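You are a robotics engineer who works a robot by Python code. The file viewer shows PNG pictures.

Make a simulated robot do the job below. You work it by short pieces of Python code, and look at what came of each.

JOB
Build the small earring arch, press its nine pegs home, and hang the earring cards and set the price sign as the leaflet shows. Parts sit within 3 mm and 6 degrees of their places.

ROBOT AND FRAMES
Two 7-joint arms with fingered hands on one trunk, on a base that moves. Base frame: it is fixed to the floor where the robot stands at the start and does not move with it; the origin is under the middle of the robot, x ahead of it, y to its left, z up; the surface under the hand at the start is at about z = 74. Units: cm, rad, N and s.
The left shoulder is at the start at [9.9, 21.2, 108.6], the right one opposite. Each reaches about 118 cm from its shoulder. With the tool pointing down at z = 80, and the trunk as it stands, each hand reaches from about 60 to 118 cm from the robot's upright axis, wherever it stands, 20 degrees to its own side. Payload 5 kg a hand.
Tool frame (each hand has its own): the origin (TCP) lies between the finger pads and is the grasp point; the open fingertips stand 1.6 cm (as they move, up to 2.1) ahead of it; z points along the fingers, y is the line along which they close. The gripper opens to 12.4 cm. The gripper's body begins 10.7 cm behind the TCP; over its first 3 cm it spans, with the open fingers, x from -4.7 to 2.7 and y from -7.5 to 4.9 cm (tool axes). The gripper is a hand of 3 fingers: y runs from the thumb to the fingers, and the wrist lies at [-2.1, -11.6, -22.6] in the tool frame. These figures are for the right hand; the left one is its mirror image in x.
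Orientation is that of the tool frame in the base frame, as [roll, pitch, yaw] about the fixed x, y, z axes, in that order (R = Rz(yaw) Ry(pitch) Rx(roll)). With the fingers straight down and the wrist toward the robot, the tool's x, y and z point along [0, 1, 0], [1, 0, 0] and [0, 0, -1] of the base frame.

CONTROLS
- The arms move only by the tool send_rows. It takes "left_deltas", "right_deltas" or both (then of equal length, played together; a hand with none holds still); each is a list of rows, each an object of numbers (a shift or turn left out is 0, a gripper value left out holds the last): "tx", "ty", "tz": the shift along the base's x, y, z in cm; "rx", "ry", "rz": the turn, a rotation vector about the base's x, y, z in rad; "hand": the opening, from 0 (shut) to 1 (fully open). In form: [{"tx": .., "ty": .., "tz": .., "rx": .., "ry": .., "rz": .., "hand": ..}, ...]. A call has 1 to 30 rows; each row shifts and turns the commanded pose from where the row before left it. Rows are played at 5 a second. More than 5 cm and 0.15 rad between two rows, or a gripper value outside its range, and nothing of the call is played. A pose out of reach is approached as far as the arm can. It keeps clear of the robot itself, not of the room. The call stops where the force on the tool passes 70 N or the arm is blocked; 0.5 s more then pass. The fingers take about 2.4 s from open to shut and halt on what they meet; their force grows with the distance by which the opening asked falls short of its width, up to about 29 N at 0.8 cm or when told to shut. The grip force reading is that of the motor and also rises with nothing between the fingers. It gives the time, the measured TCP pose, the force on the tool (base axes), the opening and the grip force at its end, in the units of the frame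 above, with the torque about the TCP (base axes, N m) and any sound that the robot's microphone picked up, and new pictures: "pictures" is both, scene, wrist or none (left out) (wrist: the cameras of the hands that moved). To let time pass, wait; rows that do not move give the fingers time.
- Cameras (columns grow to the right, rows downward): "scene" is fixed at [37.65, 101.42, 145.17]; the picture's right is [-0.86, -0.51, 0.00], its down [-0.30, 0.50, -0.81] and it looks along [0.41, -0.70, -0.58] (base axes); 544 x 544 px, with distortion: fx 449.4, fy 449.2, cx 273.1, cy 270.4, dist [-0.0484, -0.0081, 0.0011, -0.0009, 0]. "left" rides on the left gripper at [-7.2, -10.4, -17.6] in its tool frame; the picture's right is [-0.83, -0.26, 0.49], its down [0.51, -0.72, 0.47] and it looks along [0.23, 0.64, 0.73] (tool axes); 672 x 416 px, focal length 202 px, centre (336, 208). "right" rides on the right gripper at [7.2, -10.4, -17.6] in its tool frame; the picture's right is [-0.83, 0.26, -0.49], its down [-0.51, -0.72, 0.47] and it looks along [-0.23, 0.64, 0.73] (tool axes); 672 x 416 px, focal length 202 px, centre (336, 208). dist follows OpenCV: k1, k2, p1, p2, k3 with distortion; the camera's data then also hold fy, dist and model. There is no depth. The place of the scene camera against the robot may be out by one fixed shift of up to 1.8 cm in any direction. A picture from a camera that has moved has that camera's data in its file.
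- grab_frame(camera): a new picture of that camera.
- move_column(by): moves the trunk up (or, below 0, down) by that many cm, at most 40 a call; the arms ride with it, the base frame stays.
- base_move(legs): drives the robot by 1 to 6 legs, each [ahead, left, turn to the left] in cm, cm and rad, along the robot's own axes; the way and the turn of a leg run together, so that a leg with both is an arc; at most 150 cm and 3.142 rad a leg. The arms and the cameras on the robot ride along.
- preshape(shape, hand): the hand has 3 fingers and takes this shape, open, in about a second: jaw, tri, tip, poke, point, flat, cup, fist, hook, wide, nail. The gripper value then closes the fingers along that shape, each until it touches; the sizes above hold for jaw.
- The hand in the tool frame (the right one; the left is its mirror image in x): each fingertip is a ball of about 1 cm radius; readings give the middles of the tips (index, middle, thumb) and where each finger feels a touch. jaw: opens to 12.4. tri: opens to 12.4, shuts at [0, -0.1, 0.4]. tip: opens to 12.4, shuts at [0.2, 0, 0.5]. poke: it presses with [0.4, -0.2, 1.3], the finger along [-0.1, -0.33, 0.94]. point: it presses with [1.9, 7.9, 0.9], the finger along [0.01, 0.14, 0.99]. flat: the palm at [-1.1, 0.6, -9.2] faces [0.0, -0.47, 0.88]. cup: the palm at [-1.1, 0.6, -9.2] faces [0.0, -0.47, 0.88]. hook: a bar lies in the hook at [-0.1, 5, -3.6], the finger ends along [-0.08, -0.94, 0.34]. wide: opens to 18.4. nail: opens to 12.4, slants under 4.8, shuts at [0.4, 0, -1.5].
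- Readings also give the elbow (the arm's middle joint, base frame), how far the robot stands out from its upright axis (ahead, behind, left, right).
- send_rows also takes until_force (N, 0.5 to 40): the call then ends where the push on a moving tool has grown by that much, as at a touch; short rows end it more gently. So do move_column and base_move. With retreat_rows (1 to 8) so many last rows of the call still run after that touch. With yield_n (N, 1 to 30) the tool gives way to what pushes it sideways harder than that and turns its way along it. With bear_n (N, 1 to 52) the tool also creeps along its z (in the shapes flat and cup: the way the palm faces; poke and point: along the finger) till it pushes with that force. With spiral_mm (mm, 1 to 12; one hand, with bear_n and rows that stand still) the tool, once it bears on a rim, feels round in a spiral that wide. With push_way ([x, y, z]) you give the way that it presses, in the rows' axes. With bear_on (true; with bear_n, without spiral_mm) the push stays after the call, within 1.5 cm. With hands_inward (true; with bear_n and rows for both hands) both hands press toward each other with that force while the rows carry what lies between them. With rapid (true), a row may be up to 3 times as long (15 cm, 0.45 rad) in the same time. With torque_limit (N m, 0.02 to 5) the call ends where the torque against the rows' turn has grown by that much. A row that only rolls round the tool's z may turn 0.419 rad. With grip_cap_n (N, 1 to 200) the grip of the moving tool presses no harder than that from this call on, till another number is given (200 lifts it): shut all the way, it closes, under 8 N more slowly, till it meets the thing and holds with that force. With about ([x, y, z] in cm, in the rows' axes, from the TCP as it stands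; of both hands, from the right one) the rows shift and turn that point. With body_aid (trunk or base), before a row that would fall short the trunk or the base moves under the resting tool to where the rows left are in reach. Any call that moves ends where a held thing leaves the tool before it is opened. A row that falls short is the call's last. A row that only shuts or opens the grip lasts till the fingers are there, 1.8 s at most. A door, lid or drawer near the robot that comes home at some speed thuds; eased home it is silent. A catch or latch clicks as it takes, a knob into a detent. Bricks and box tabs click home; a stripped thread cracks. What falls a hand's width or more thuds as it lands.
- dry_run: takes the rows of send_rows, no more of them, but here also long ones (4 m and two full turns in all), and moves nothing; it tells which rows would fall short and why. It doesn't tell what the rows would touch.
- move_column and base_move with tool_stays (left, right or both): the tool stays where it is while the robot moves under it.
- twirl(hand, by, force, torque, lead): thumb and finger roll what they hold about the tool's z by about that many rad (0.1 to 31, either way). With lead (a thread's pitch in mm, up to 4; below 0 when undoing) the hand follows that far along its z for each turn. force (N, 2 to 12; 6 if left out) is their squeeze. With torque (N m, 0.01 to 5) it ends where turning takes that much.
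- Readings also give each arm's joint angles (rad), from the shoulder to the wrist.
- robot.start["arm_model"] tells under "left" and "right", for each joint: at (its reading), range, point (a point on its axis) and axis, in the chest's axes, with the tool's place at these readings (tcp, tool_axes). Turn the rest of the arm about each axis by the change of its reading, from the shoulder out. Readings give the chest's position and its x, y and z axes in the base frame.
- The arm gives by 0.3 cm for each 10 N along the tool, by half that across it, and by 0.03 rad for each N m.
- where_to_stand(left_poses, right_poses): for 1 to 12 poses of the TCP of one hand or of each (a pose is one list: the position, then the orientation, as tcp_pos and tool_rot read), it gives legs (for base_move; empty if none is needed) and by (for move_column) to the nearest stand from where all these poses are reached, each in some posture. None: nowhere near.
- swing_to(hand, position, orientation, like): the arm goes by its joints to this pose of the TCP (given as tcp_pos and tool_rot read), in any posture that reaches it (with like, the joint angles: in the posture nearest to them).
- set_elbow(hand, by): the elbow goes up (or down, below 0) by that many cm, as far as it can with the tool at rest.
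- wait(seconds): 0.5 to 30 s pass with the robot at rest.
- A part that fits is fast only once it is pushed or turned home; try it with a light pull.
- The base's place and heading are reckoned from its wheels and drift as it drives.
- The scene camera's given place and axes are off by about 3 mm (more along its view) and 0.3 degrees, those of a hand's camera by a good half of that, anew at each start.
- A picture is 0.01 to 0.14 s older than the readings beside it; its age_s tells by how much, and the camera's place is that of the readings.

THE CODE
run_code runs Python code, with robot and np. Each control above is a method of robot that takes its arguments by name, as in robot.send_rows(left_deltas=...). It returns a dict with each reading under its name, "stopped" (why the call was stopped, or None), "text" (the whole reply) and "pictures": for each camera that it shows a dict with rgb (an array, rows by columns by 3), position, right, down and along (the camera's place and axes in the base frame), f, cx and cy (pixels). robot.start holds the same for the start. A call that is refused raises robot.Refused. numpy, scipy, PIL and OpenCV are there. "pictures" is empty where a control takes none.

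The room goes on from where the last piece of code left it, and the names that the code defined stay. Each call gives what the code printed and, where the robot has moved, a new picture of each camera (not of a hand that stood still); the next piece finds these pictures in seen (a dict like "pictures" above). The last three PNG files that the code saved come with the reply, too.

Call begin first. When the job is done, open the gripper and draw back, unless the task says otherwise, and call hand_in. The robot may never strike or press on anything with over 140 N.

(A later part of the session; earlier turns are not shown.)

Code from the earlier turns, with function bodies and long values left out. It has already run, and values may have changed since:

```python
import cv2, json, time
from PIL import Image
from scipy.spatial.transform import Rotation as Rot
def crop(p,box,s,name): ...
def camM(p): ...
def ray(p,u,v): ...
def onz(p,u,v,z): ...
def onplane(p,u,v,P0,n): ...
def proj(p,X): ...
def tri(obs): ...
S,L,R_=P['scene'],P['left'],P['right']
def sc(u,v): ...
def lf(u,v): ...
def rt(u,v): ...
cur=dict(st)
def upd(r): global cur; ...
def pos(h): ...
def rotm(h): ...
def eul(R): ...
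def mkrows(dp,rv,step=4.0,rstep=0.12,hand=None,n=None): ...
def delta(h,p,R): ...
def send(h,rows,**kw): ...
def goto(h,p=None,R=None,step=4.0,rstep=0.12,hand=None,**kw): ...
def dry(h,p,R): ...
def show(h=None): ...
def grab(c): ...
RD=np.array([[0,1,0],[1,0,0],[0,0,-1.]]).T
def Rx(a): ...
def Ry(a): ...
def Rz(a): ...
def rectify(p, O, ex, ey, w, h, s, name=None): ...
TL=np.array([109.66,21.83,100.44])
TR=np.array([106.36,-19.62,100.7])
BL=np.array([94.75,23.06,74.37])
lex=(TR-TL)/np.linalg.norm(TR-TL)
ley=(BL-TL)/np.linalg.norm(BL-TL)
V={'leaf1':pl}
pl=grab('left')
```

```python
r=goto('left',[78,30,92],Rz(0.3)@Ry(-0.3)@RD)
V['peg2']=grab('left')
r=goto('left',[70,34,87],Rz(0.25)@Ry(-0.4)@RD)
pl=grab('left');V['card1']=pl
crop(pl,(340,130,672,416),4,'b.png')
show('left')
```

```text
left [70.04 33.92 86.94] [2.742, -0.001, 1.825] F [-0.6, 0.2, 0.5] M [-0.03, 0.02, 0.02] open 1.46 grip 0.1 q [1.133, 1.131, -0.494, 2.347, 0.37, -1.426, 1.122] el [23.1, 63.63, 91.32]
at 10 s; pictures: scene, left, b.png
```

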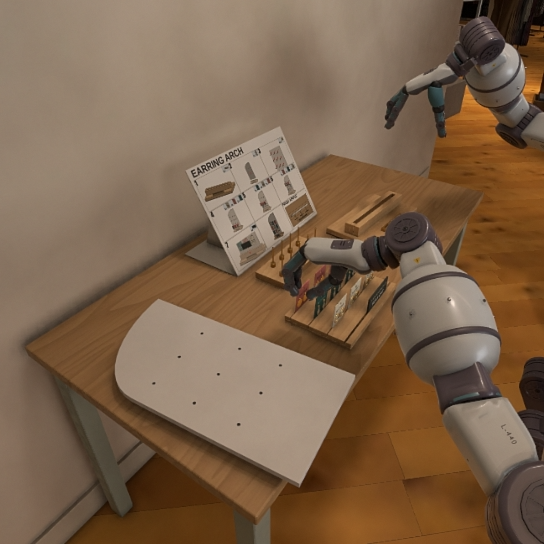

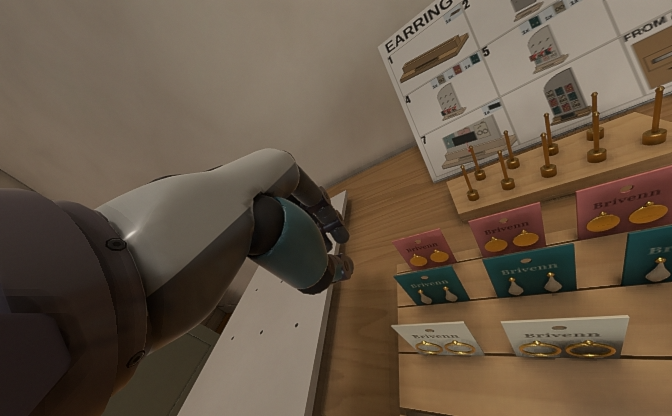

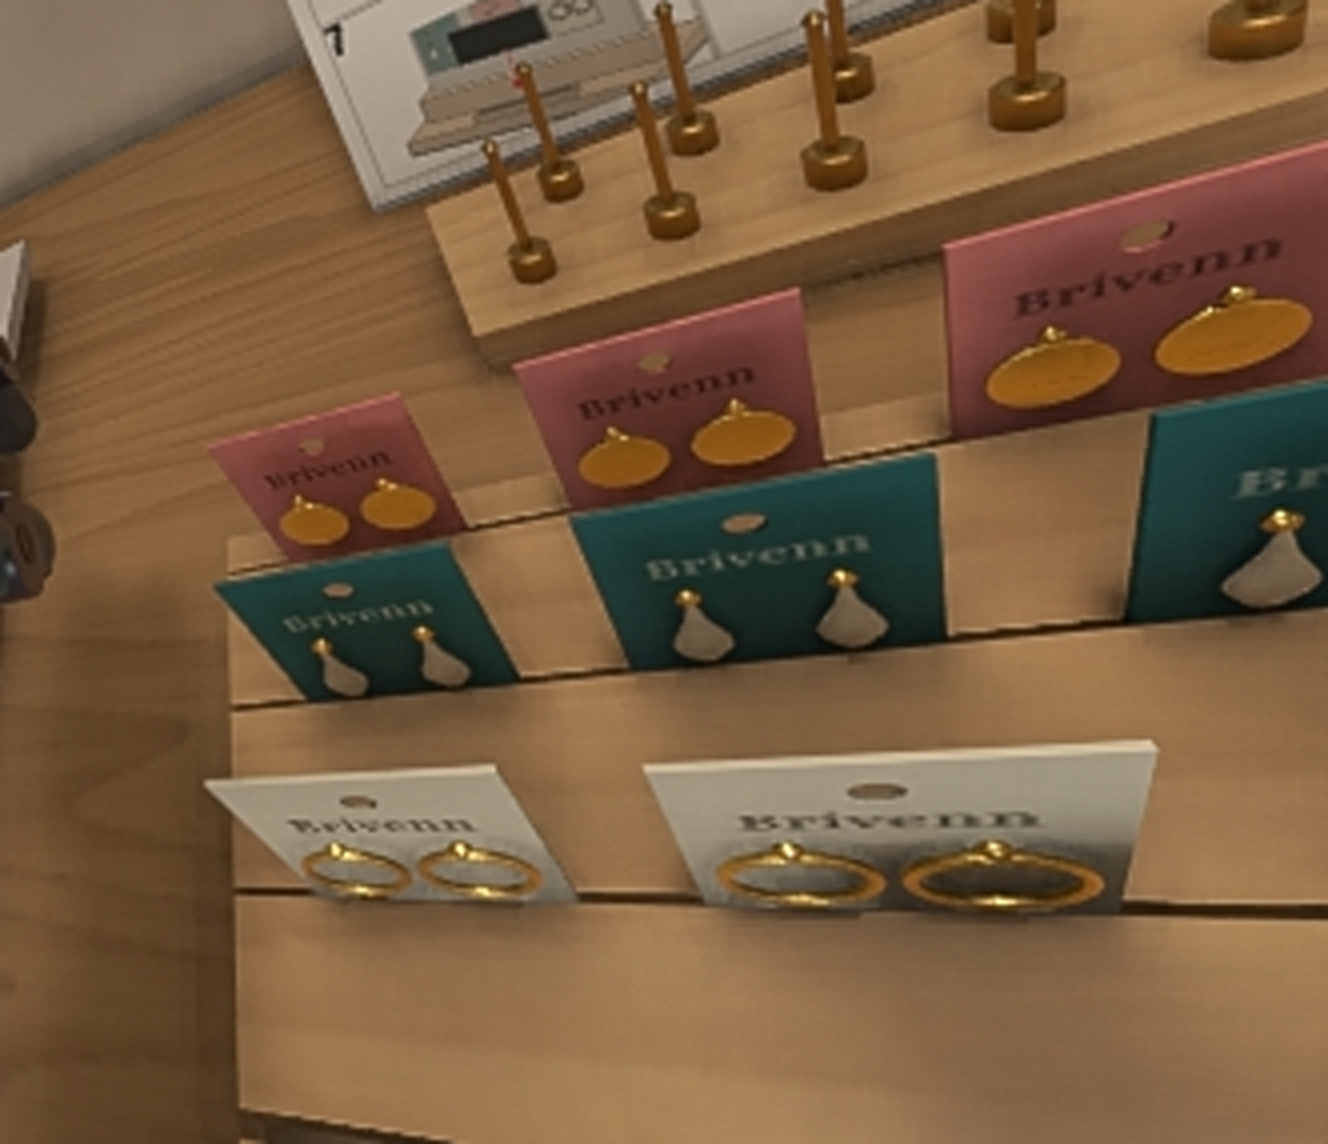

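```python
def grab(c):
    r=robot.grab_frame(camera=c); upd({k:v for k,v in r.items() if k.startswith('left_') or k.startswith('right_')})
    p=r['pictures'][c]
    if c!='scene':
        p['tcp']=pos(c);p['R']=rotm(c);p['h']=c
    return p
r=robot.grab_frame(camera='left');print(r.keys(), r['text'])
r=goto('left',[66,38,100],RD)
for i,(pp,RR) in enumerate([([80,-24,92],Rz(-0.2)@RD),([82,-40,90],Rz(-0.3)@RD),([90,-36,92],Rz(-0.3)@Ry(0.15)@RD)]):
    goto('right',pp,RR,hand=0.1)
    p=grab('right');V['base%d'%i]=p
    print(p['R'].T@(p['position']-p['tcp']), (camM(p)@p['R']).round(4).tolist())
    crop(p,(0,100,400,416),3,'abc'[i]+'.png')
show()
```

```text
dict_keys(['stopped', 'text', 'taken', 'pictures']) taken
[  7.18 -10.62 -17.61] [[-0.8301, 0.2614, -0.4926], [-0.5075, -0.7197, 0.4737], [-0.2307, 0.6432, 0.7301]]
[  7.27 -10.34 -17.68] [[-0.8306, 0.2618, -0.4916], [-0.5063, -0.7225, 0.4706], [-0.2319, 0.6398, 0.7327]]
[  7.27 -10.37 -17.88] [[-0.8288, 0.2638, -0.4933], [-0.5091, -0.7213, 0.4696], [-0.2319, 0.6404, 0.7322]]
left [ 65.98  38.01 100.21] [3.141, -0.004, 1.577] F [0.4, -0.4, -0.5] M [0.01, -0.01, 0.02] open 1.46 grip 0.0 q [1.492, 1.178, -0.372, 2.143, 1.171, -1.669, 0.672] el [26.94, 65.03, 98.46]
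right [ 89.75 -36.07  91.95] [-2.989, 0.001, 1.271] F [0.5, 0.3, 0.8] M [0.02, -0.06, -0.03] open 1.23 grip 0.1 q [1.927, 0.812, -0.967, 1.454, -2.182, 1.593, -2.377] el [43.98, -53.75, 101.0]
at 16 s; pictures: scene, right, left, a.png, b.png, c.png
```

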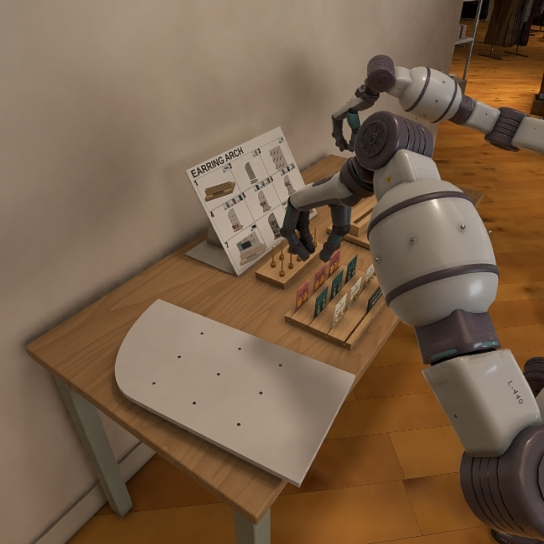

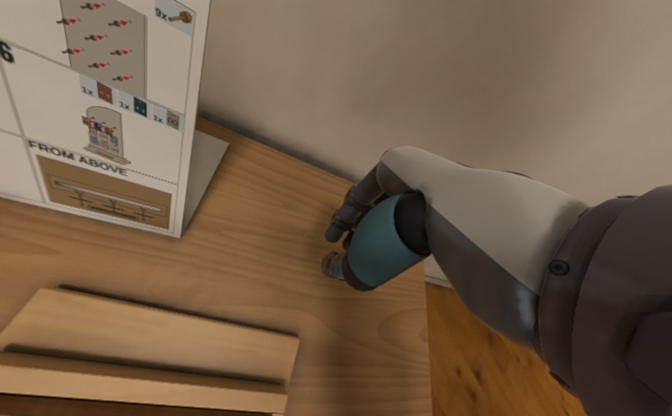

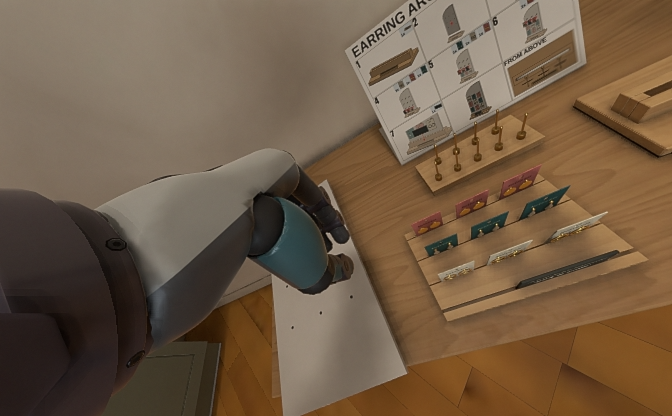

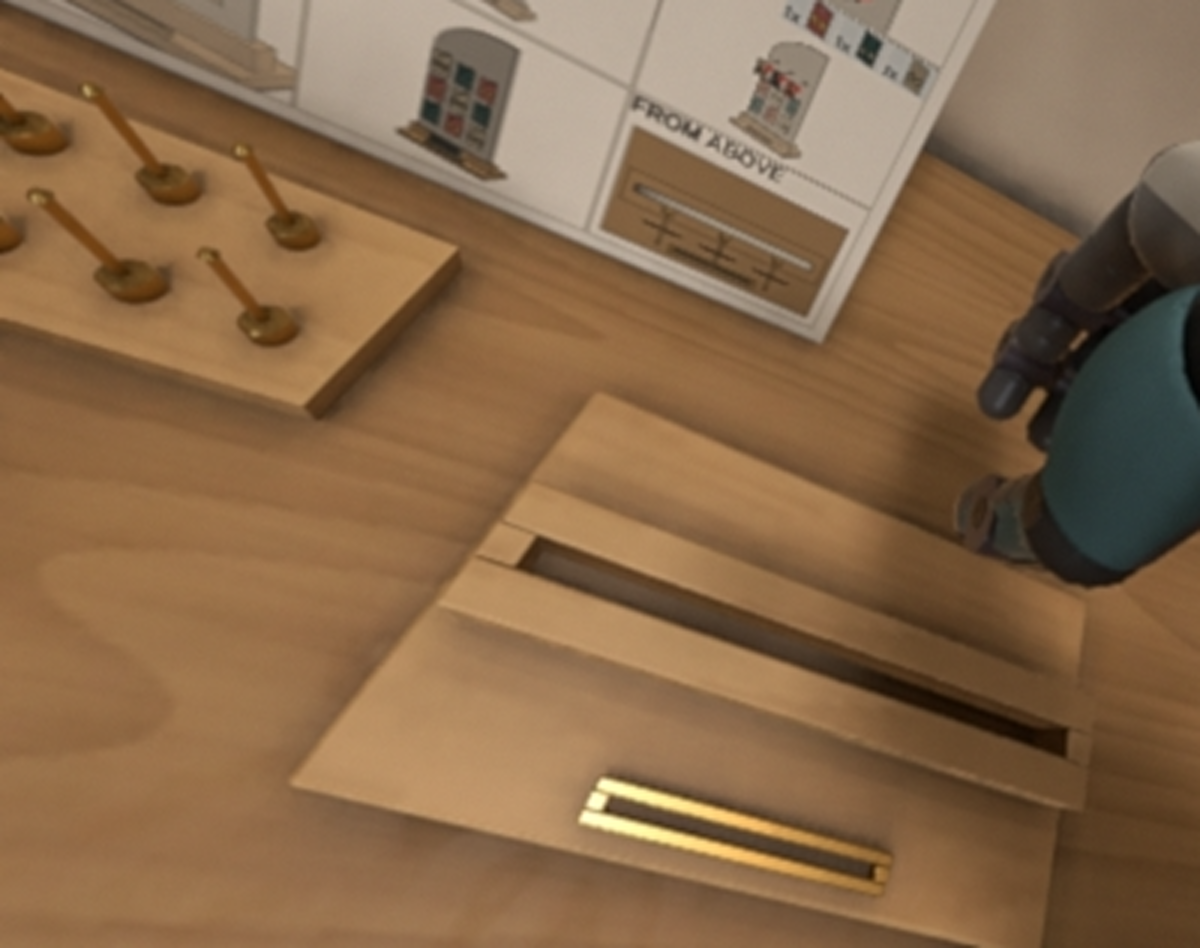

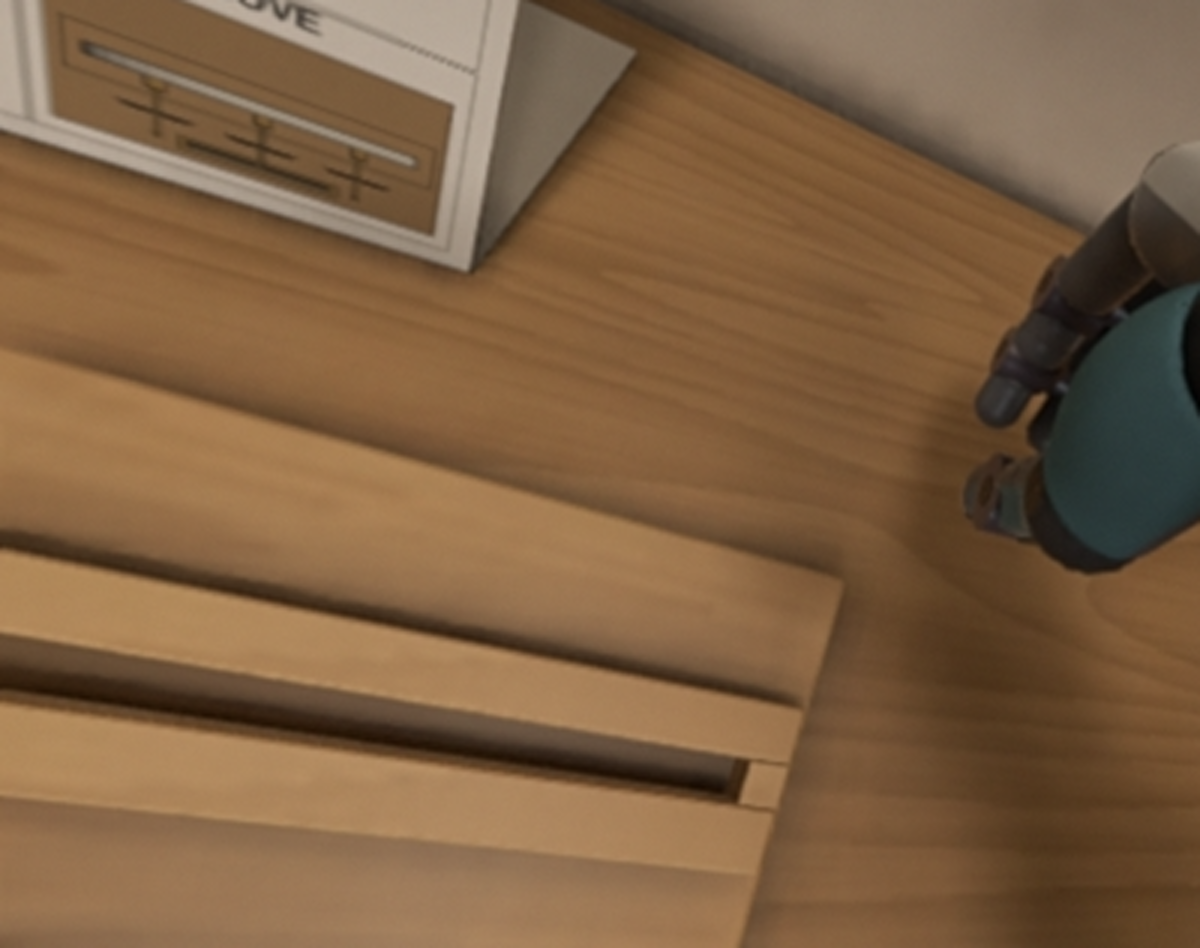

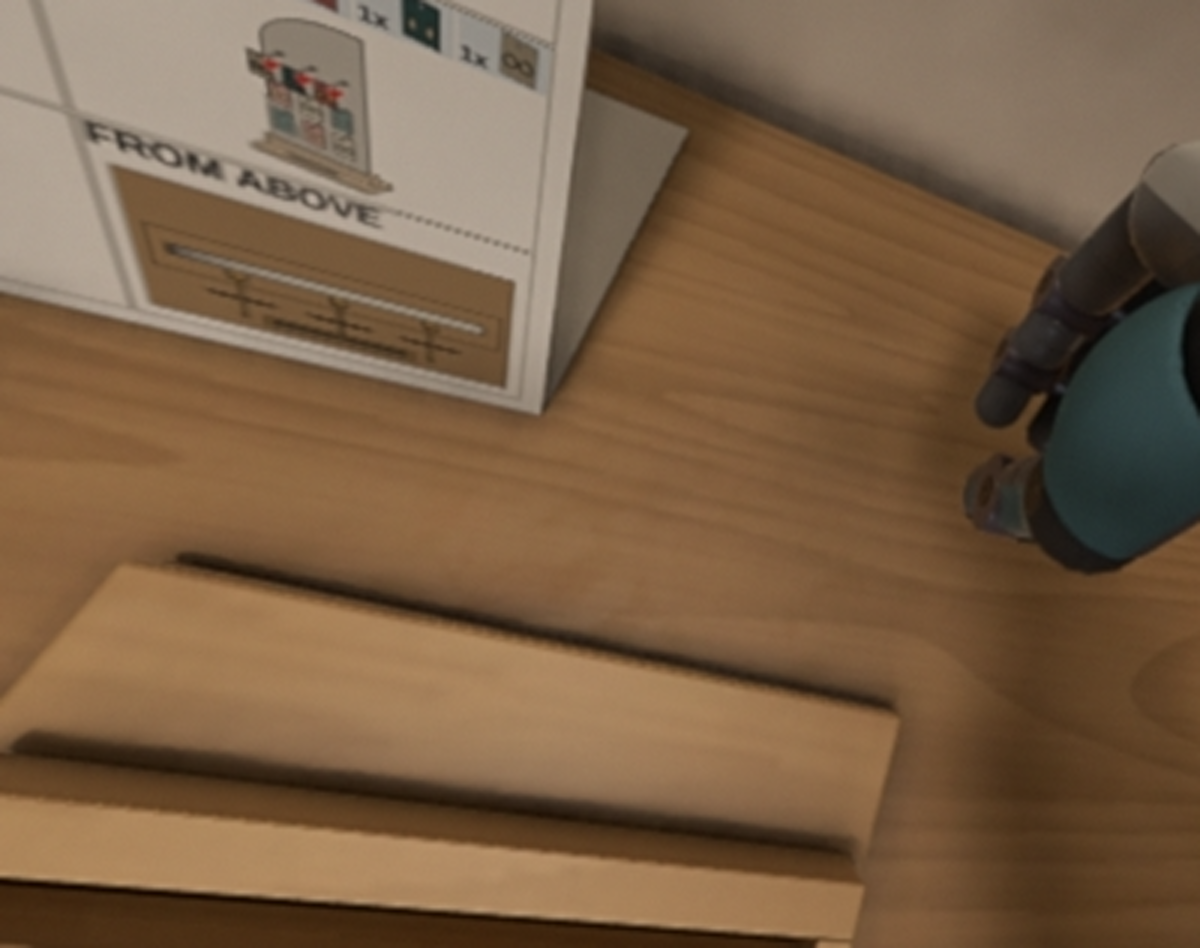

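```python
def b(i,u,v): return (V['base%d'%i],(u+.5)/3-.5,100+(v+.5)/3-.5)
print('BR',tri([b(0,1089,597),b(1,844,582),b(2,899,714)]))
print('BLc',tri([b(0,601,394),b(2,121,565),lf(637,415)]))
print('FL',tri([b(0,291,783),lf(793,573),rt(622,757)]))
print('slot br',tri([b(0,1069,730),b(1,750,760),b(2,815,940)]))
print('slot fr',tri([b(0,1066,758),b(1,738,805)]))
print('blk br',tri([b(0,1091,697),b(1,803,709),b(2,864,885)]))
for uv in [(538,536),(517,567),(1069,730),(1066,758),(529,483),(439,603),(1091,697),(1084,808)]:
    print(uv,onz(*b(0,*uv),78.8))
print('leafBR',tri([b(0,822,343),b(1,472,272),b(2,543,414)]))
print('leaf foot',tri([b(1,637,52),b(2,688,130)]))
```

```text
BR (array([ 79.68, -38.37,  76.82]), array([0.1 , 0.18, 0.08]))
BLc (array([83.76, -9.21, 76.29]), array([0.19, 0.22, 0.32]))
FL (array([68.37, -6.82, 76.  ]), array([0.04, 0.23, 0.22]))
slot br (array([ 72.7 , -35.07,  79.95]), array([0.09, 0.11, 0.06]))
slot fr (array([ 71.51, -34.9 ,  80.01]), array([0.03, 0.03]))
blk br (array([ 74.23, -36.73,  79.64]), array([0.1 , 0.14, 0.19]))
(538, 536) [ 76.66 -10.19  78.8 ]
(517, 567) [ 75.45 -10.06  78.8 ]
(1069, 730) [ 72.68 -35.86  78.8 ]
(1066, 758) [ 71.5  -35.72  78.8 ]
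(529, 483) [78.53 -8.98 78.8 ]
(439, 603) [73.86 -8.4  78.8 ]
(1091, 697) [ 74.28 -37.22  78.8 ]
(1084, 808) [ 69.6  -36.85  78.8 ]
leafBR (array([ 91.84, -18.73,  74.82]), array([0.08, 0.08, 0.02]))
leaf foot (array([110.94, -19.98,  74.71]), array([0., 0.]))
at 16 s; pictures: none, as the robot has not moved
```

```python
goto('right',[70,-38,104],RD)
rng=np.random.default_rng(0)
CAL={'left':[],'right':[]}
def snap(h):
    r=upd(robot.wait(seconds=0.5))
    p=grab(h); p['q']=np.array(cur[h+'_joint angles']); p['chest']=(cur['chest position'],cur['chest axes'])
    return p
poses=[([76,28,96],0.2,-0.3,0),([76,28,96],0.2,-0.3,0.01),([72,20,98],0.0,-0.5,0.2),([74,12,98],0.3,-0.5,0.3),([78,18,97],0.6,-0.4,0),([80,26,96],0.7,-0.2,-0.2),([78,34,95],0.2,-0.3,-0.3),([76,36,96],-0.2,-0.4,-0.2),([78,28,98],-0.4,-0.3,0.1),([76,18,100],-0.4,-0.1,0.3),([74,12,100],0,0,0.4),([80,14,98],0.3,-0.1,0.1),([82,20,96],0.2,-0.6,-0.1),([76,26,98],0.1,-0.75,0.1)]
for pp,yw,pt,rl in poses:
    RR=Rz(yw)@Ry(pt)@Rx(rl)@RD
    t=dry('left',pp,RR)
    if not t.startswith('every row'):
        print('skip',pp,t[:100]); continue
    goto('left',pp,RR)
    p=snap('left');CAL['left'].append(p)
    print(pos('left')-pp,Rot.from_matrix(rotm('left')@RR.T).as_rotvec()*1000,p['R'].T@(p['position']-p['tcp']))
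```

```text
[ 0.14 -0.07 -0.02] [-3.41  1.77 -6.8 ] [ -7.26 -10.62 -17.62]
[ 0.07  0.11 -0.07] [-1.2  -1.86 -0.77] [ -7.38 -10.48 -17.66]
[-0.17 -0.2  -0.04] [ 6.54  2.53 -1.33] [ -7.46 -10.51 -17.68]
[-0.07 -0.02  0.04] [-1.15 -0.7   4.94] [ -7.27 -10.41 -17.58]
[ 0.04  0.2  -0.03] [-1.83 -4.4   2.21] [ -7.26 -10.48 -17.64]
[0.03 0.03 0.06] [-0.44 -1.13 -1.42] [ -7.22 -10.53 -17.59]
[ 0.06 -0.18  0.15] [ 1.04  1.61 -0.07] [ -7.26 -10.52 -17.62]
[ 0.02 -0.03 -0.17] [ 2.97 -4.25 -1.42] [ -7.26 -10.57 -17.72]
[-0.16  0.07  0.12] [-0.4   3.17 -1.17] [ -7.25 -10.38 -17.66]
[-0.09 -0.06 -0.08] [ 1.11 -1.4   2.05] [ -7.38 -10.34 -17.61]
[0.05 0.02 0.02] [ 3.   -0.55 -1.03] [ -7.37 -10.42 -17.68]
[0.08 0.   0.02] [-1.09 -1.5   3.08] [ -7.17 -10.51 -17.55]
[ 0.1   0.15 -0.22] [ 2.79 -1.87 -0.02] [ -7.33 -10.37 -17.89]
[-0.05  0.02  0.25] [-5.2   6.11 -3.59] [ -7.34 -10.53 -17.82]
at 48 s; pictures: scene, right, left
```

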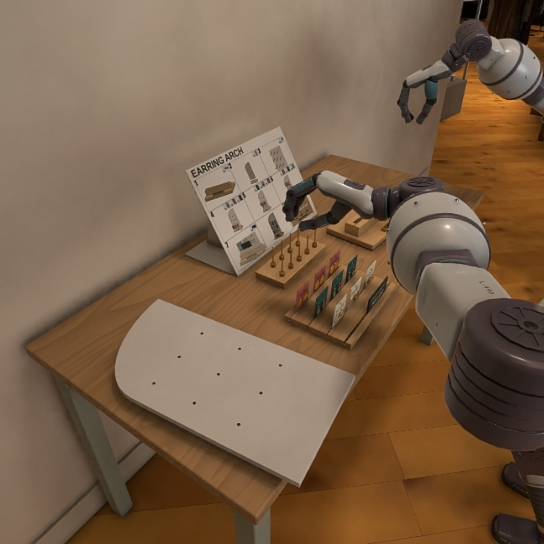

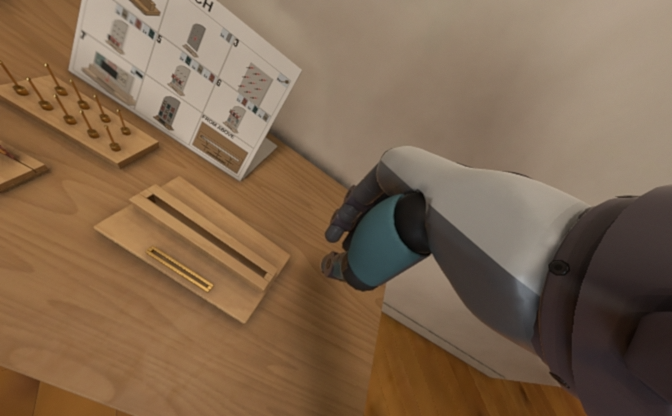

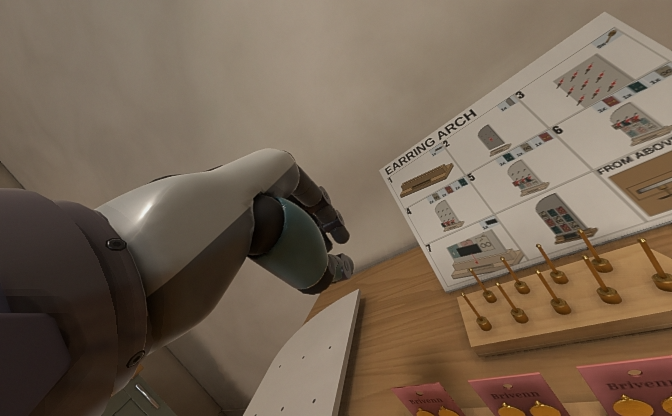

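```python
goto('left',[66,42,102],RD)
for pp,yw,pt,rl in poses[1:]:
    pp=[pp[0]-1,2-pp[1]+4,pp[2]+1]
    RR=Rz(-yw)@Ry(pt)@Rx(-rl)@RD
    t=dry('right',pp,RR)
    if not t.startswith('every row'):
        print('skip',pp,t[:200]); continue
    goto('right',pp,RR)
    p=snap('right');CAL['right'].append(p)
    print(pos('right')-pp,Rot.from_matrix(rotm('right')@RR.T).as_rotvec()*1000,p['R'].T@(p['position']-p['tcp']))
goto('right',[68,-36,104],RD)
def mosaic(ims,nc,name=None):
    ims=list(ims); h,w=ims[0].shape[:2]
    while len(ims)%nc: ims.append(np.zeros_like(ims[0]))
    o=np.vstack([np.hstack(ims[i:i+nc]) for i in range(0,len(ims),nc)])
    if name: Image.fromarray(o).save(name)
    return o
mosaic([rectify(p,TL-lex-ley,lex,ley,44,32,8) for p in CAL['left']+CAL['right']],5,'a.png');
```

```text
[ 0.08  0.05 -0.24] [7.11 2.03 0.14] [  7.21 -10.5  -17.77]
[-0.11  0.08  0.23] [-4.42 -6.56 -2.67] [  7.21 -10.48 -17.67]
[-0.06  0.16  0.  ] [2.82 2.79 2.43] [  7.27 -10.43 -17.69]
[ 0.   -0.02  0.11] [-2.18  5.64 -6.8 ] [  7.25 -10.4  -17.55]
[-0.06 -0.23 -0.12] [-1.17 -4.84  2.05] [  7.26 -10.36 -17.65]
[ 0.08  0.08 -0.06] [ 0.16  3.41 -0.96] [  7.13 -10.45 -17.76]
[ 0.01 -0.01  0.01] [-0.49 -5.59  4.46] [  7.16 -10.33 -17.66]
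[0.02 0.01 0.04] [ 3.56  3.33 -0.32] [  7.28 -10.47 -17.76]
[-0.03  0.14  0.04] [ 0.65  2.35 -4.53] [  7.1  -10.44 -17.66]
[ 0.09 -0.24  0.01] [-8.   -0.57  7.44] [  7.3  -10.4  -17.71]
[-0.13  0.1  -0.14] [ 1.36  2.6  -6.07] [  7.12 -10.4  -17.9 ]
resid right [-0.14  0.25 -0.11] [-0.    0.   -0.01]
[ 0.14 -0.24  0.11] [ 1.18 -2.44  7.42] [  7.29 -10.44 -17.62]
[-0.02  0.05  0.09] [ 1.42  1.69 -3.65] [  7.2  -10.53 -17.69]
at 81 s; pictures: scene, right, left, a.png
```

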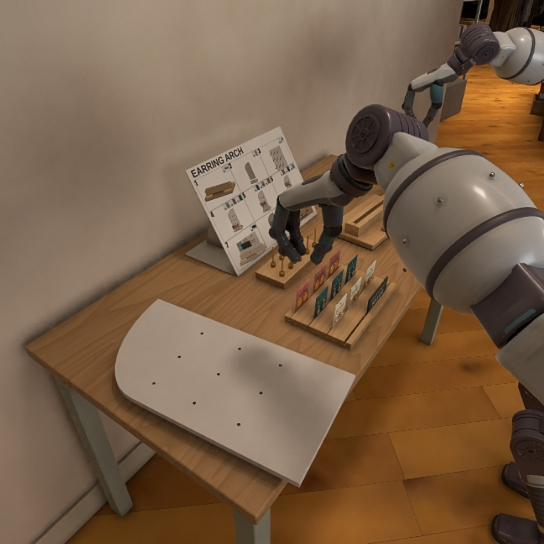

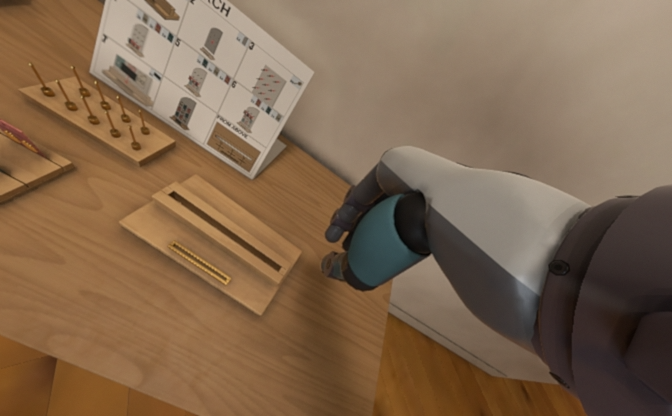

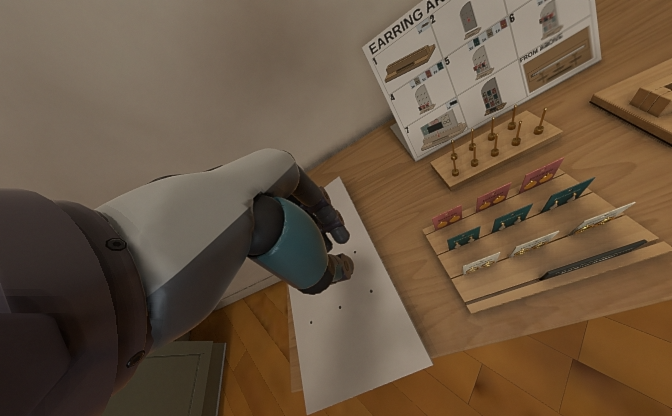

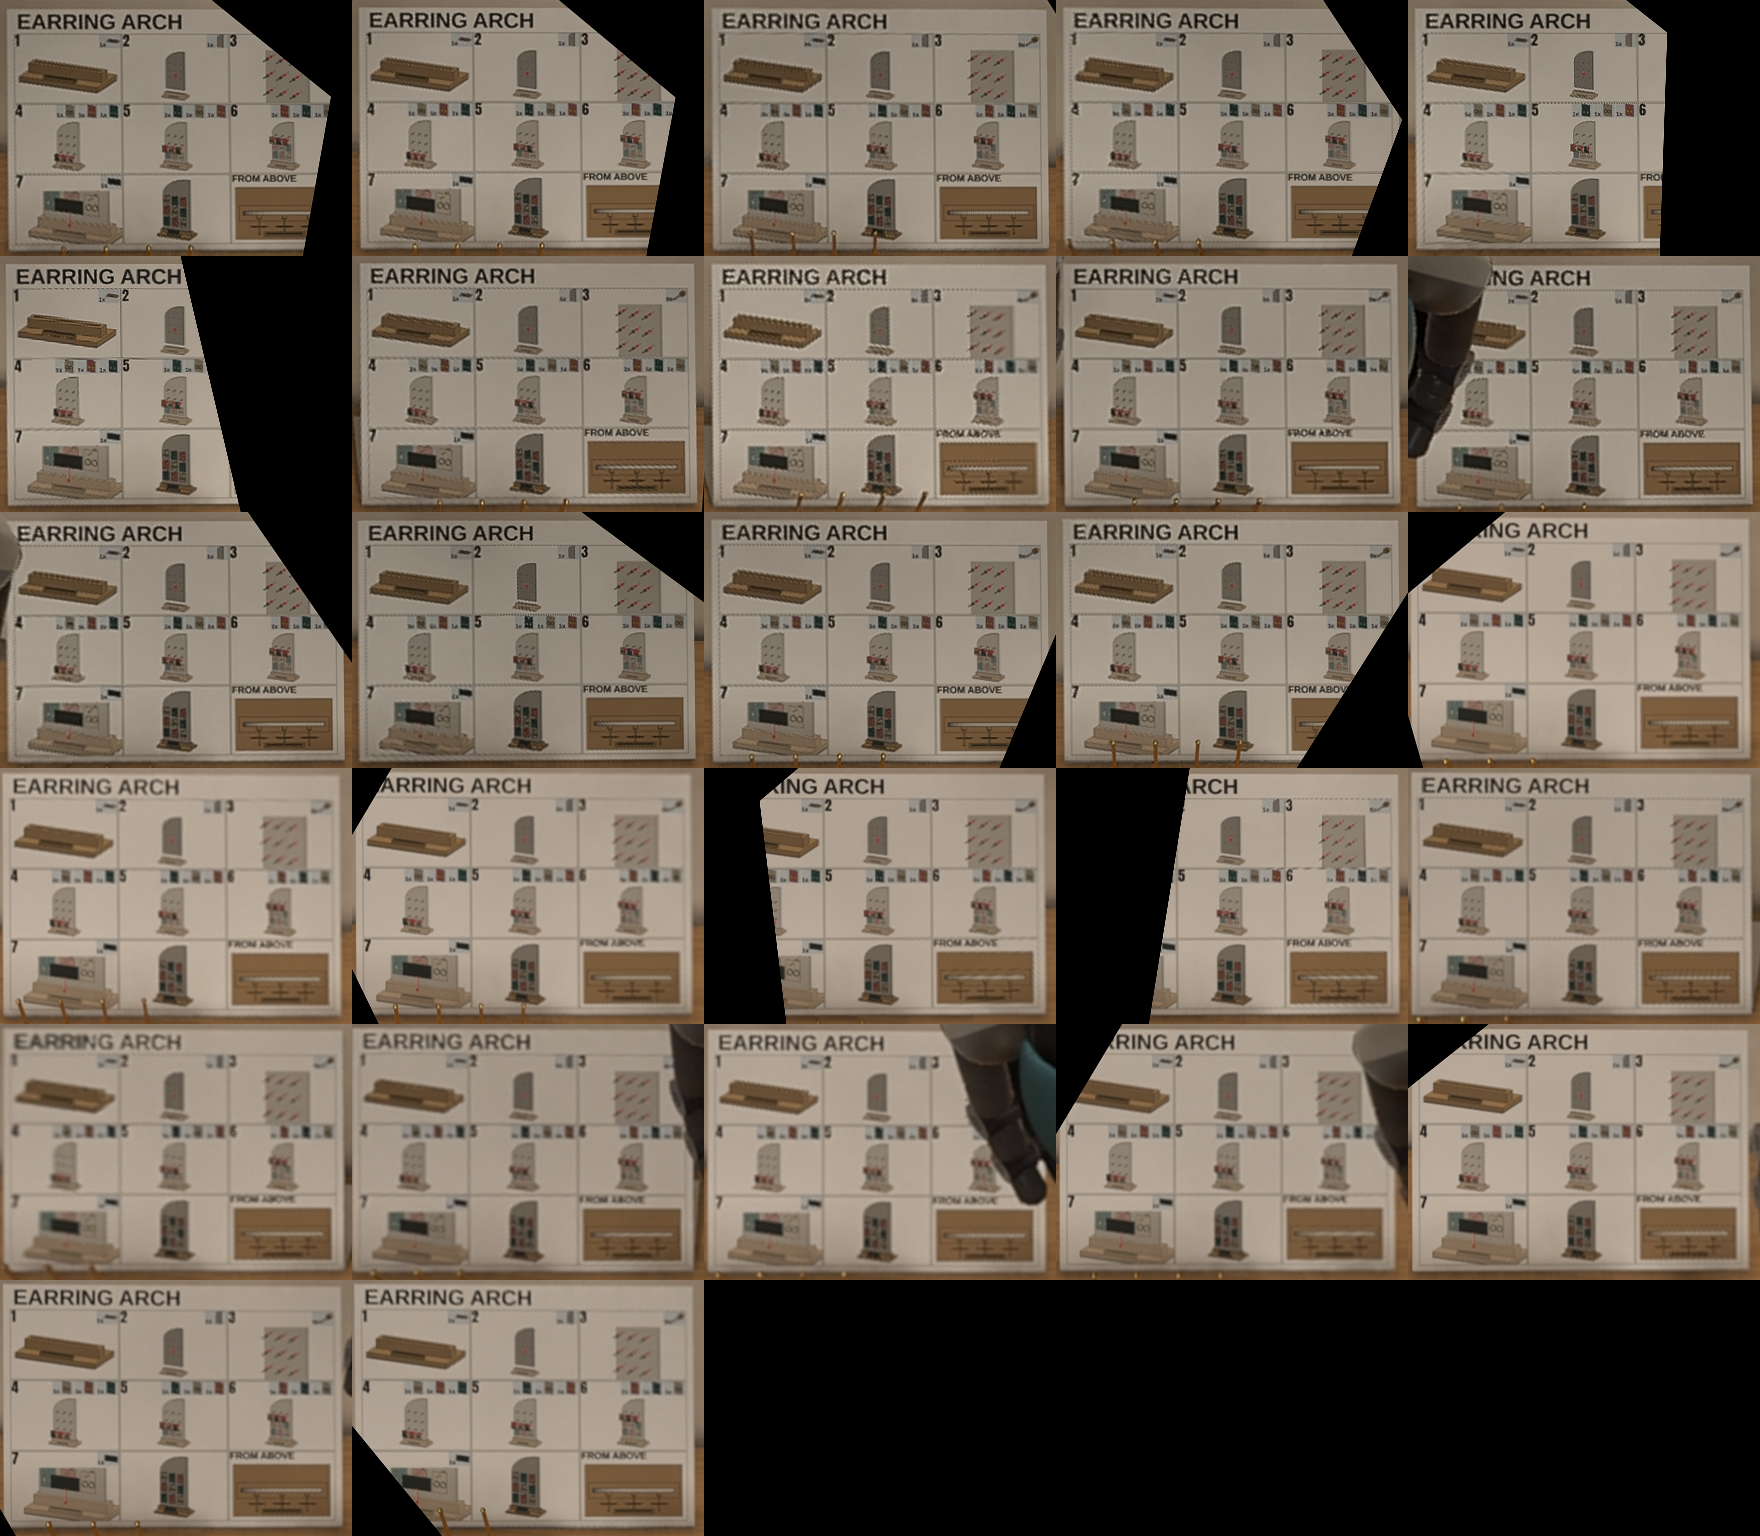

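```python
from scipy.optimize import least_squares
import os; print(os.cpu_count())
views=CAL['left']+CAL['right']
s=12;O=TL-lex-ley
def gray(im): return cv2.cvtColor(im,cv2.COLOR_RGB2GRAY).astype(np.float32)
def prep(im):
    g=gray(im); m=(im.sum(2)>0)
    g=np.log(g+10); return cv2.GaussianBlur(g,(0,0),1.8),cv2.erode(m.astype(np.uint8),np.ones((9,9)))>0
RI=[prep(rectify(p,O,lex,ley,44,32,s)) for p in views]
ref=RI[2][0]
mask=np.zeros(ref.shape,np.uint8);mask[24:-44,24:-24]=1
pts=cv2.goodFeaturesToTrack(ref,90,0.03,16,mask=mask,blockSize=15).reshape(-1,2).astype(int)
print(len(pts))
def subpk(c):
    _,mx,_,(x,y)=cv2.minMaxLoc(c)
    if x==0 or y==0 or x==c.shape[1]-1 or y==c.shape[0]-1: return None
    w=c[y-1:y+2,x-1:x+2].astype(float)
    g=np.array([w[1,2]-w[1,0],w[2,1]-w[0,1]])/2
    H=np.array([[w[1,2]+w[1,0]-2*w[1,1],(w[2,2]+w[0,0]-w[0,2]-w[2,0])/4],[0,w[2,1]+w[0,1]-2*w[1,1]]]);H[1,0]=H[0,1]
    try: d=-np.linalg.solve(H,g)
    except: return None
    if np.abs(d).max()>1: return None
    return x+d[0],y+d[1],mx
obs=[];W=12;SR=10
for i,(g,m) in enumerate(RI):
    for j,(x,y) in enumerate(pts):
        if not m[y-W-SR:y+W+SR+1,x-W-SR:x+W+SR+1].all(): continue
        c=cv2.matchTemplate(g[y-W-SR:y+W+SR+1,x-W-SR:x+W+SR+1],ref[y-W:y+W+1,x-W:x+W+1],cv2.TM_CCOEFF_NORMED)
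        k=subpk(c)
        if k is None or k[2]<0.9: continue
        X=O+lex*(x+k[0]-SR)/s+ley*(y+k[1]-SR)/s
        u,v=proj(views[i],X)[0]; obs.append((i,j,u,v))
obs=np.array(obs);print(len(obs),np.bincount(obs[:,0].astype(int)))
oi=obs[:,0].astype(int);oj=obs[:,1].astype(int)
X0=np.array([O+lex*x/s+ley*y/s for x,y in pts]);ln=np.cross(lex,ley);ln/=np.linalg.norm(ln)
def orth(M):
    u,_,vt=np.linalg.svd(M);return u@vt
C0=np.array([p['position'] for p in views]);M0=np.array([orth(camM(p)) for p in views]);isR=np.array([p['h']=='right' for p in views]).astype(int)
nv=len(views);npt=len(pts)
def unpack(x):
    he=x[:12].reshape(2,6);intr=x[12:18].reshape(2,3);pl=x[18:21];dv=x[21:21+6*nv].reshape(nv,6);dp=x[21+6*nv:].reshape(npt,2)
    return he,intr,pl,dv,dp
def model(x):
    he,intr,pl,dv,dp=unpack(x)
    d=he[isR]+dv
    C=C0+np.einsum('nji,nj->ni',M0,d[:,:3]);M=Rot.from_rotvec(d[:,3:]).as_matrix()@M0
    X=X0+dp[:,:1]*lex+dp[:,1:]*ley
    X=X+(pl[0]+pl[1]*((X-X0.mean(0))@lex)+pl[2]*((X-X0.mean(0))@ley))[:,None]*ln
    return C,M,X
def res(x):
    he,intr,pl,dv,dp=unpack(x);C,M,X=model(x)
    c=np.einsum('nij,nj->ni',M[oi],X[oj]-C[oi]);I=intr[isR[oi]]
    uv=c[:,:2]/c[:,2:]*(201.6+I[:,:1])+np.array([336,208])+I[:,1:]
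    e=(uv-obs[:,2:]).ravel()/0.15
    e=np.sign(e)*np.sqrt(2*(np.sqrt(1+e*e)-1))
    return np.concatenate([e,(dv/np.array([.05]*3+[.0015]*3)).ravel(),(he/np.array([.2]*3+[.004]*3)).ravel(),(intr/np.array([.5,.7,.7])).ravel(),dp.ravel()/2])
t0=time.time()
sol=least_squares(res,np.zeros(21+6*nv+2*npt),x_scale='jac',max_nfev=25)
he,intr,pl_,dv,dp=unpack(sol.x);print(time.time()-t0)
np.set_printoptions(precision=3)
print('he',he[:,:3],he[:,3:]*1000,'intr',intr,'pl',pl_);print('dv sd',dv[:,:3].std(0),dv[:,3:].std(0)*1000,'pix',np.median(np.abs(sol.fun[:2*len(obs)]))*.15)
cov=np.linalg.inv(sol.jac.T@sol.jac);print('sd',np.sqrt(np.diag(cov))[:18])
C,M,X=model(sol.x)
for k,h in enumerate(['left','right']):
    idx=np.where(isR==k)[0]
    t=np.array([views[i]['R'].T@(C[i]-views[i]['tcp']) for i in idx]);t2=np.array([views[i]['R'].T@(C0[i]-views[i]['tcp']) for i in idx])
    Q=Rot.from_matrix([M[i]@views[i]['R'] for i in idx]);Qm=Q.mean()
    print(h,t.mean(0),t.std(0),'given',t2.mean(0),t2.std(0),(Q*Qm.inv()).as_rotvec().std(0)*1000)
```

```text
2
90
2146 [80 75 90 83 61 50 90 90 90 79 80 87 88 76 79 90 86 67 54 90 85 66 76 76 83 90 85]
10.583285093307495
he [[-0.058  0.042  0.014]
 [-0.223  0.175  0.088]] [[-0.483  3.409 -1.638]
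 [ 1.148 -1.593  2.285]] intr [[-0.222 -0.341 -0.5  ]
 [ 0.095 -0.45  -0.608]] pl [ 0.039  0.011 -0.003]
dv sd [0.032 0.03  0.04 ] [0.821 0.819 0.76 ] pix 0.0337189610875468
sd [0.048 0.043 0.064 0.001 0.001 0.001 0.05  0.045 0.067 0.001 0.001 0.001 0.153 0.142 0.092 0.173 0.149 0.1  ]
left [ -7.228 -10.483 -17.664] [0.058 0.077 0.067] given [ -7.301 -10.477 -17.665] [0.074 0.079 0.09 ] [1.452 1.446 1.169]
right [  7.29  -10.561 -17.441] [0.067 0.055 0.06 ] given [  7.214 -10.432 -17.699] [0.065 0.054 0.083] [0.937 0.981 0.986]
at 81 s; pictures: none, as the robot has not moved
```

```python
res_old=res
def res(x):
    r_=res_old(x); he,intr,pl,dv,dp=unpack(x)
    return np.concatenate([r_,((intr-np.array([0,-.5,-.5]))/0.02).ravel()])
sol=least_squares(res,sol.x,x_scale='jac',max_nfev=25)
he,intr,pl_,dv,dp=unpack(sol.x)
print('he',he[:,:3],he[:,3:]*1000,'intr',intr);print('dv sd',dv[:,:3].std(0),dv[:,3:].std(0)*1000)
C,M,X=model(sol.x)
HE={};CT={}
for k,h in enumerate(['left','right']):
    idx=np.where(isR==k)[0]
    HE[h]=he[k].copy()
    t=np.array([views[i]['R'].T@(C[i]-views[i]['tcp']) for i in idx])
    Qm=Rot.from_matrix([M[i]@views[i]['R'] for i in idx]).mean().as_matrix()
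    CT[h]=(t.mean(0),Qm); print(h,CT[h])
def setcam(p,C,M):
    p=dict(p);p['position']=np.array(C);p['right'],p['down'],p['along']=M[0],M[1],M[2];return p
def fix(p,h):
    if p.get('fixed'): return p
    M0_=orth(camM(p));C_=p['position']+M0_.T@HE[h][:3];M_=Rot.from_rotvec(HE[h][3:]).as_matrix()@M0_
    p=setcam(p,C_,M_);p['cx']=335.5;p['cy']=207.5;p['fixed']=True;p['h']=h
    p['Rc']=M_.T@CT[h][1];p['tc']=C_-p['Rc']@CT[h][0]
    return p
def grab(c):
    p=robot.grab_frame(camera=c)['pictures'][c]
    if c!='scene':
        p['tcp']=pos(c);p['R']=rotm(c);p=fix(p,c)
    return p
for k in V: V[k]=fix(V[k],'right' if k.startswith('base') else 'left')
for h in CAL: CAL[h]=[fix(p,h) for p in CAL[h]]
L=fix(L,'left');R_=fix(R_,'right')
print('BR',tri([b(0,1089,597),b(1,844,582),b(2,899,714)]))
print('BLc',tri([b(0,601,394),b(2,121,565),lf(637,415)]))
print('FL',tri([b(0,291,783),lf(793,573),rt(622,757)]))
print('slot br',tri([b(0,1069,730),b(1,750,760),b(2,815,940)]))
print('slot fr',tri([b(0,1066,758),b(1,738,805)]))
print('blk br',tri([b(0,1091,697),b(1,803,709),b(2,864,885)]))
import pickle
def save():
    pickle.dump(dict(HE=HE,CT=CT),open('cal.pkl','wb'))
save()
# top view of base
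def top(p,x0,x1,y0,y1,z,s,name=None):
    return rectify(p,[x1,y1,z],[0,-1,0],[-1,0,0],y1-y0,x1-x0,s,name)
pr=grab('right');V['base3']=pr
mosaic([top(q,60,88,-42,-4,79.3,22) for q in [V['base0'],V['base1'],pr,L]],2,'a.png');
```

```text
he [[-0.059  0.04  -0.04 ]
 [-0.221  0.2    0.109]] [[-0.587  3.965 -1.78 ]
 [ 1.291 -1.379  2.061]] intr [[-0.004 -0.501 -0.499]
 [ 0.002 -0.5   -0.505]]
dv sd [0.032 0.03  0.04 ] [0.816 0.817 0.772]
left (array([ -7.241, -10.517, -17.705]), array([[-0.828, -0.261,  0.496],
       [ 0.509, -0.721,  0.471],
       [ 0.234,  0.642,  0.73 ]]))
right (array([  7.271, -10.565, -17.415]), array([[-0.829,  0.262, -0.495],
       [-0.509, -0.722,  0.469],
       [-0.234,  0.64 ,  0.732]]))
BR (array([ 79.429, -38.392,  76.698]), array([0.098, 0.179, 0.087]))
BLc (array([83.615, -9.211, 76.011]), array([0.194, 0.157, 0.125]))
FL (array([68.272, -6.879, 75.541]), array([0.133, 0.08 , 0.193]))
slot br (array([ 72.496, -35.085,  79.819]), array([0.094, 0.123, 0.067]))
slot fr (array([ 71.31 , -34.908,  79.869]), array([0.041, 0.041]))
blk br (array([ 74.017, -36.742,  79.512]), array([0.108, 0.149, 0.193]))
at 81 s; pictures: a.png
```

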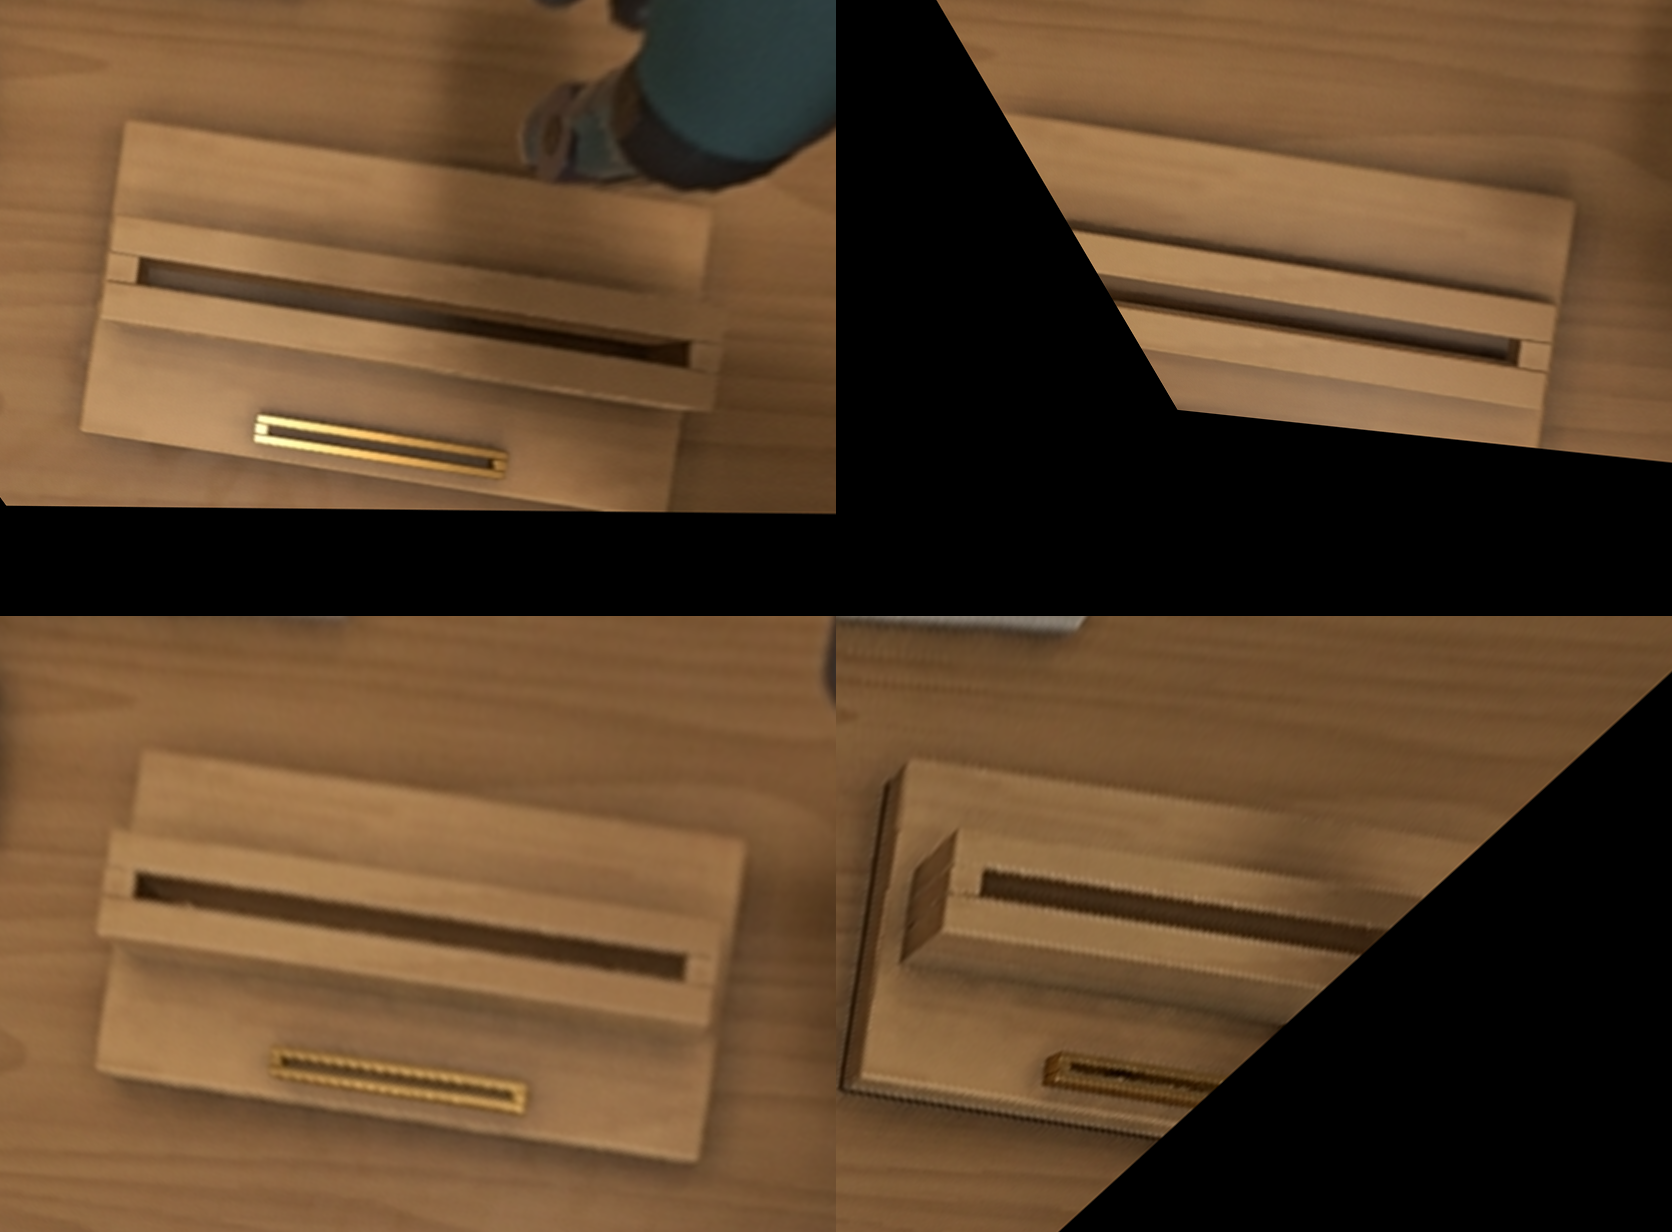

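```python
goto('left',[68,26,100],RD);goto('right',[68,-24,100],RD)
r=upd(robot.base_move(legs=[[-6,53.5,0]]));print(r['text'])
pl=snap('left');pr=snap('right')
V['pan1']=pl;V['pan2']=pr
mosaic([top(q,45,112,30,80,75.2,14) for q in [pl,pr]],2,'a.png');
```

```text
t: 90.0
left_tcp_pos: [61.61, 80.05, 100.0]
left_tool_rot: [-3.141, -0.003, 1.57]
left_wrist_force: [-0.1, -0.2, 0.2]
left_moment: [0.02, -0.03, -0.04]
left_opening: 1.46
left_grip_force: 0.1
left_shape: jaw
left_fingertips: [[-0.75, 1.62, 0.57], [1.52, 1.65, 0.47], [-0.02, -1.72, 0.23]]
left_joint angles: [2.552, 1.164, -1.648, 2.182, 1.271, -1.358, 1.052]
left_elbow: [24.32, 118.02, 116.44]
right_tcp_pos: [61.67, 30.45, 100.14]
right_tool_rot: [3.14, 0.0, 1.573]
right_wrist_force: [-0.3, -0.3, 0.1]
right_moment: [-0.02, 0.0, 0.0]
right_opening: 1.2
right_grip_force: 0.1
right_shape: jaw
right_fingertips: [[0.76, 1.64, 0.53], [-1.49, 1.48, 0.55], [-0.07, -1.72, 0.48]]
right_joint angles: [2.566, 1.122, -1.66, 2.187, -1.873, 1.365, -2.042]
right_elbow: [25.8, -8.55, 117.16]
trunk travel left (down, up): [-27.7, 28.6]
robot x, y, heading: [-6.17, 53.98, 0.003]
stands out: [74.7, 29.7, 71.7, 70.8]
chest position: [2.08, 54.13, 110.04]
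chest axes: [[0.8085, 0.0005, -0.5886], [-0.0002, 1.0, 0.0005], [0.5886, -0.0003, 0.8085]]
at 91 s; pictures: scene, right, left, a.png
```

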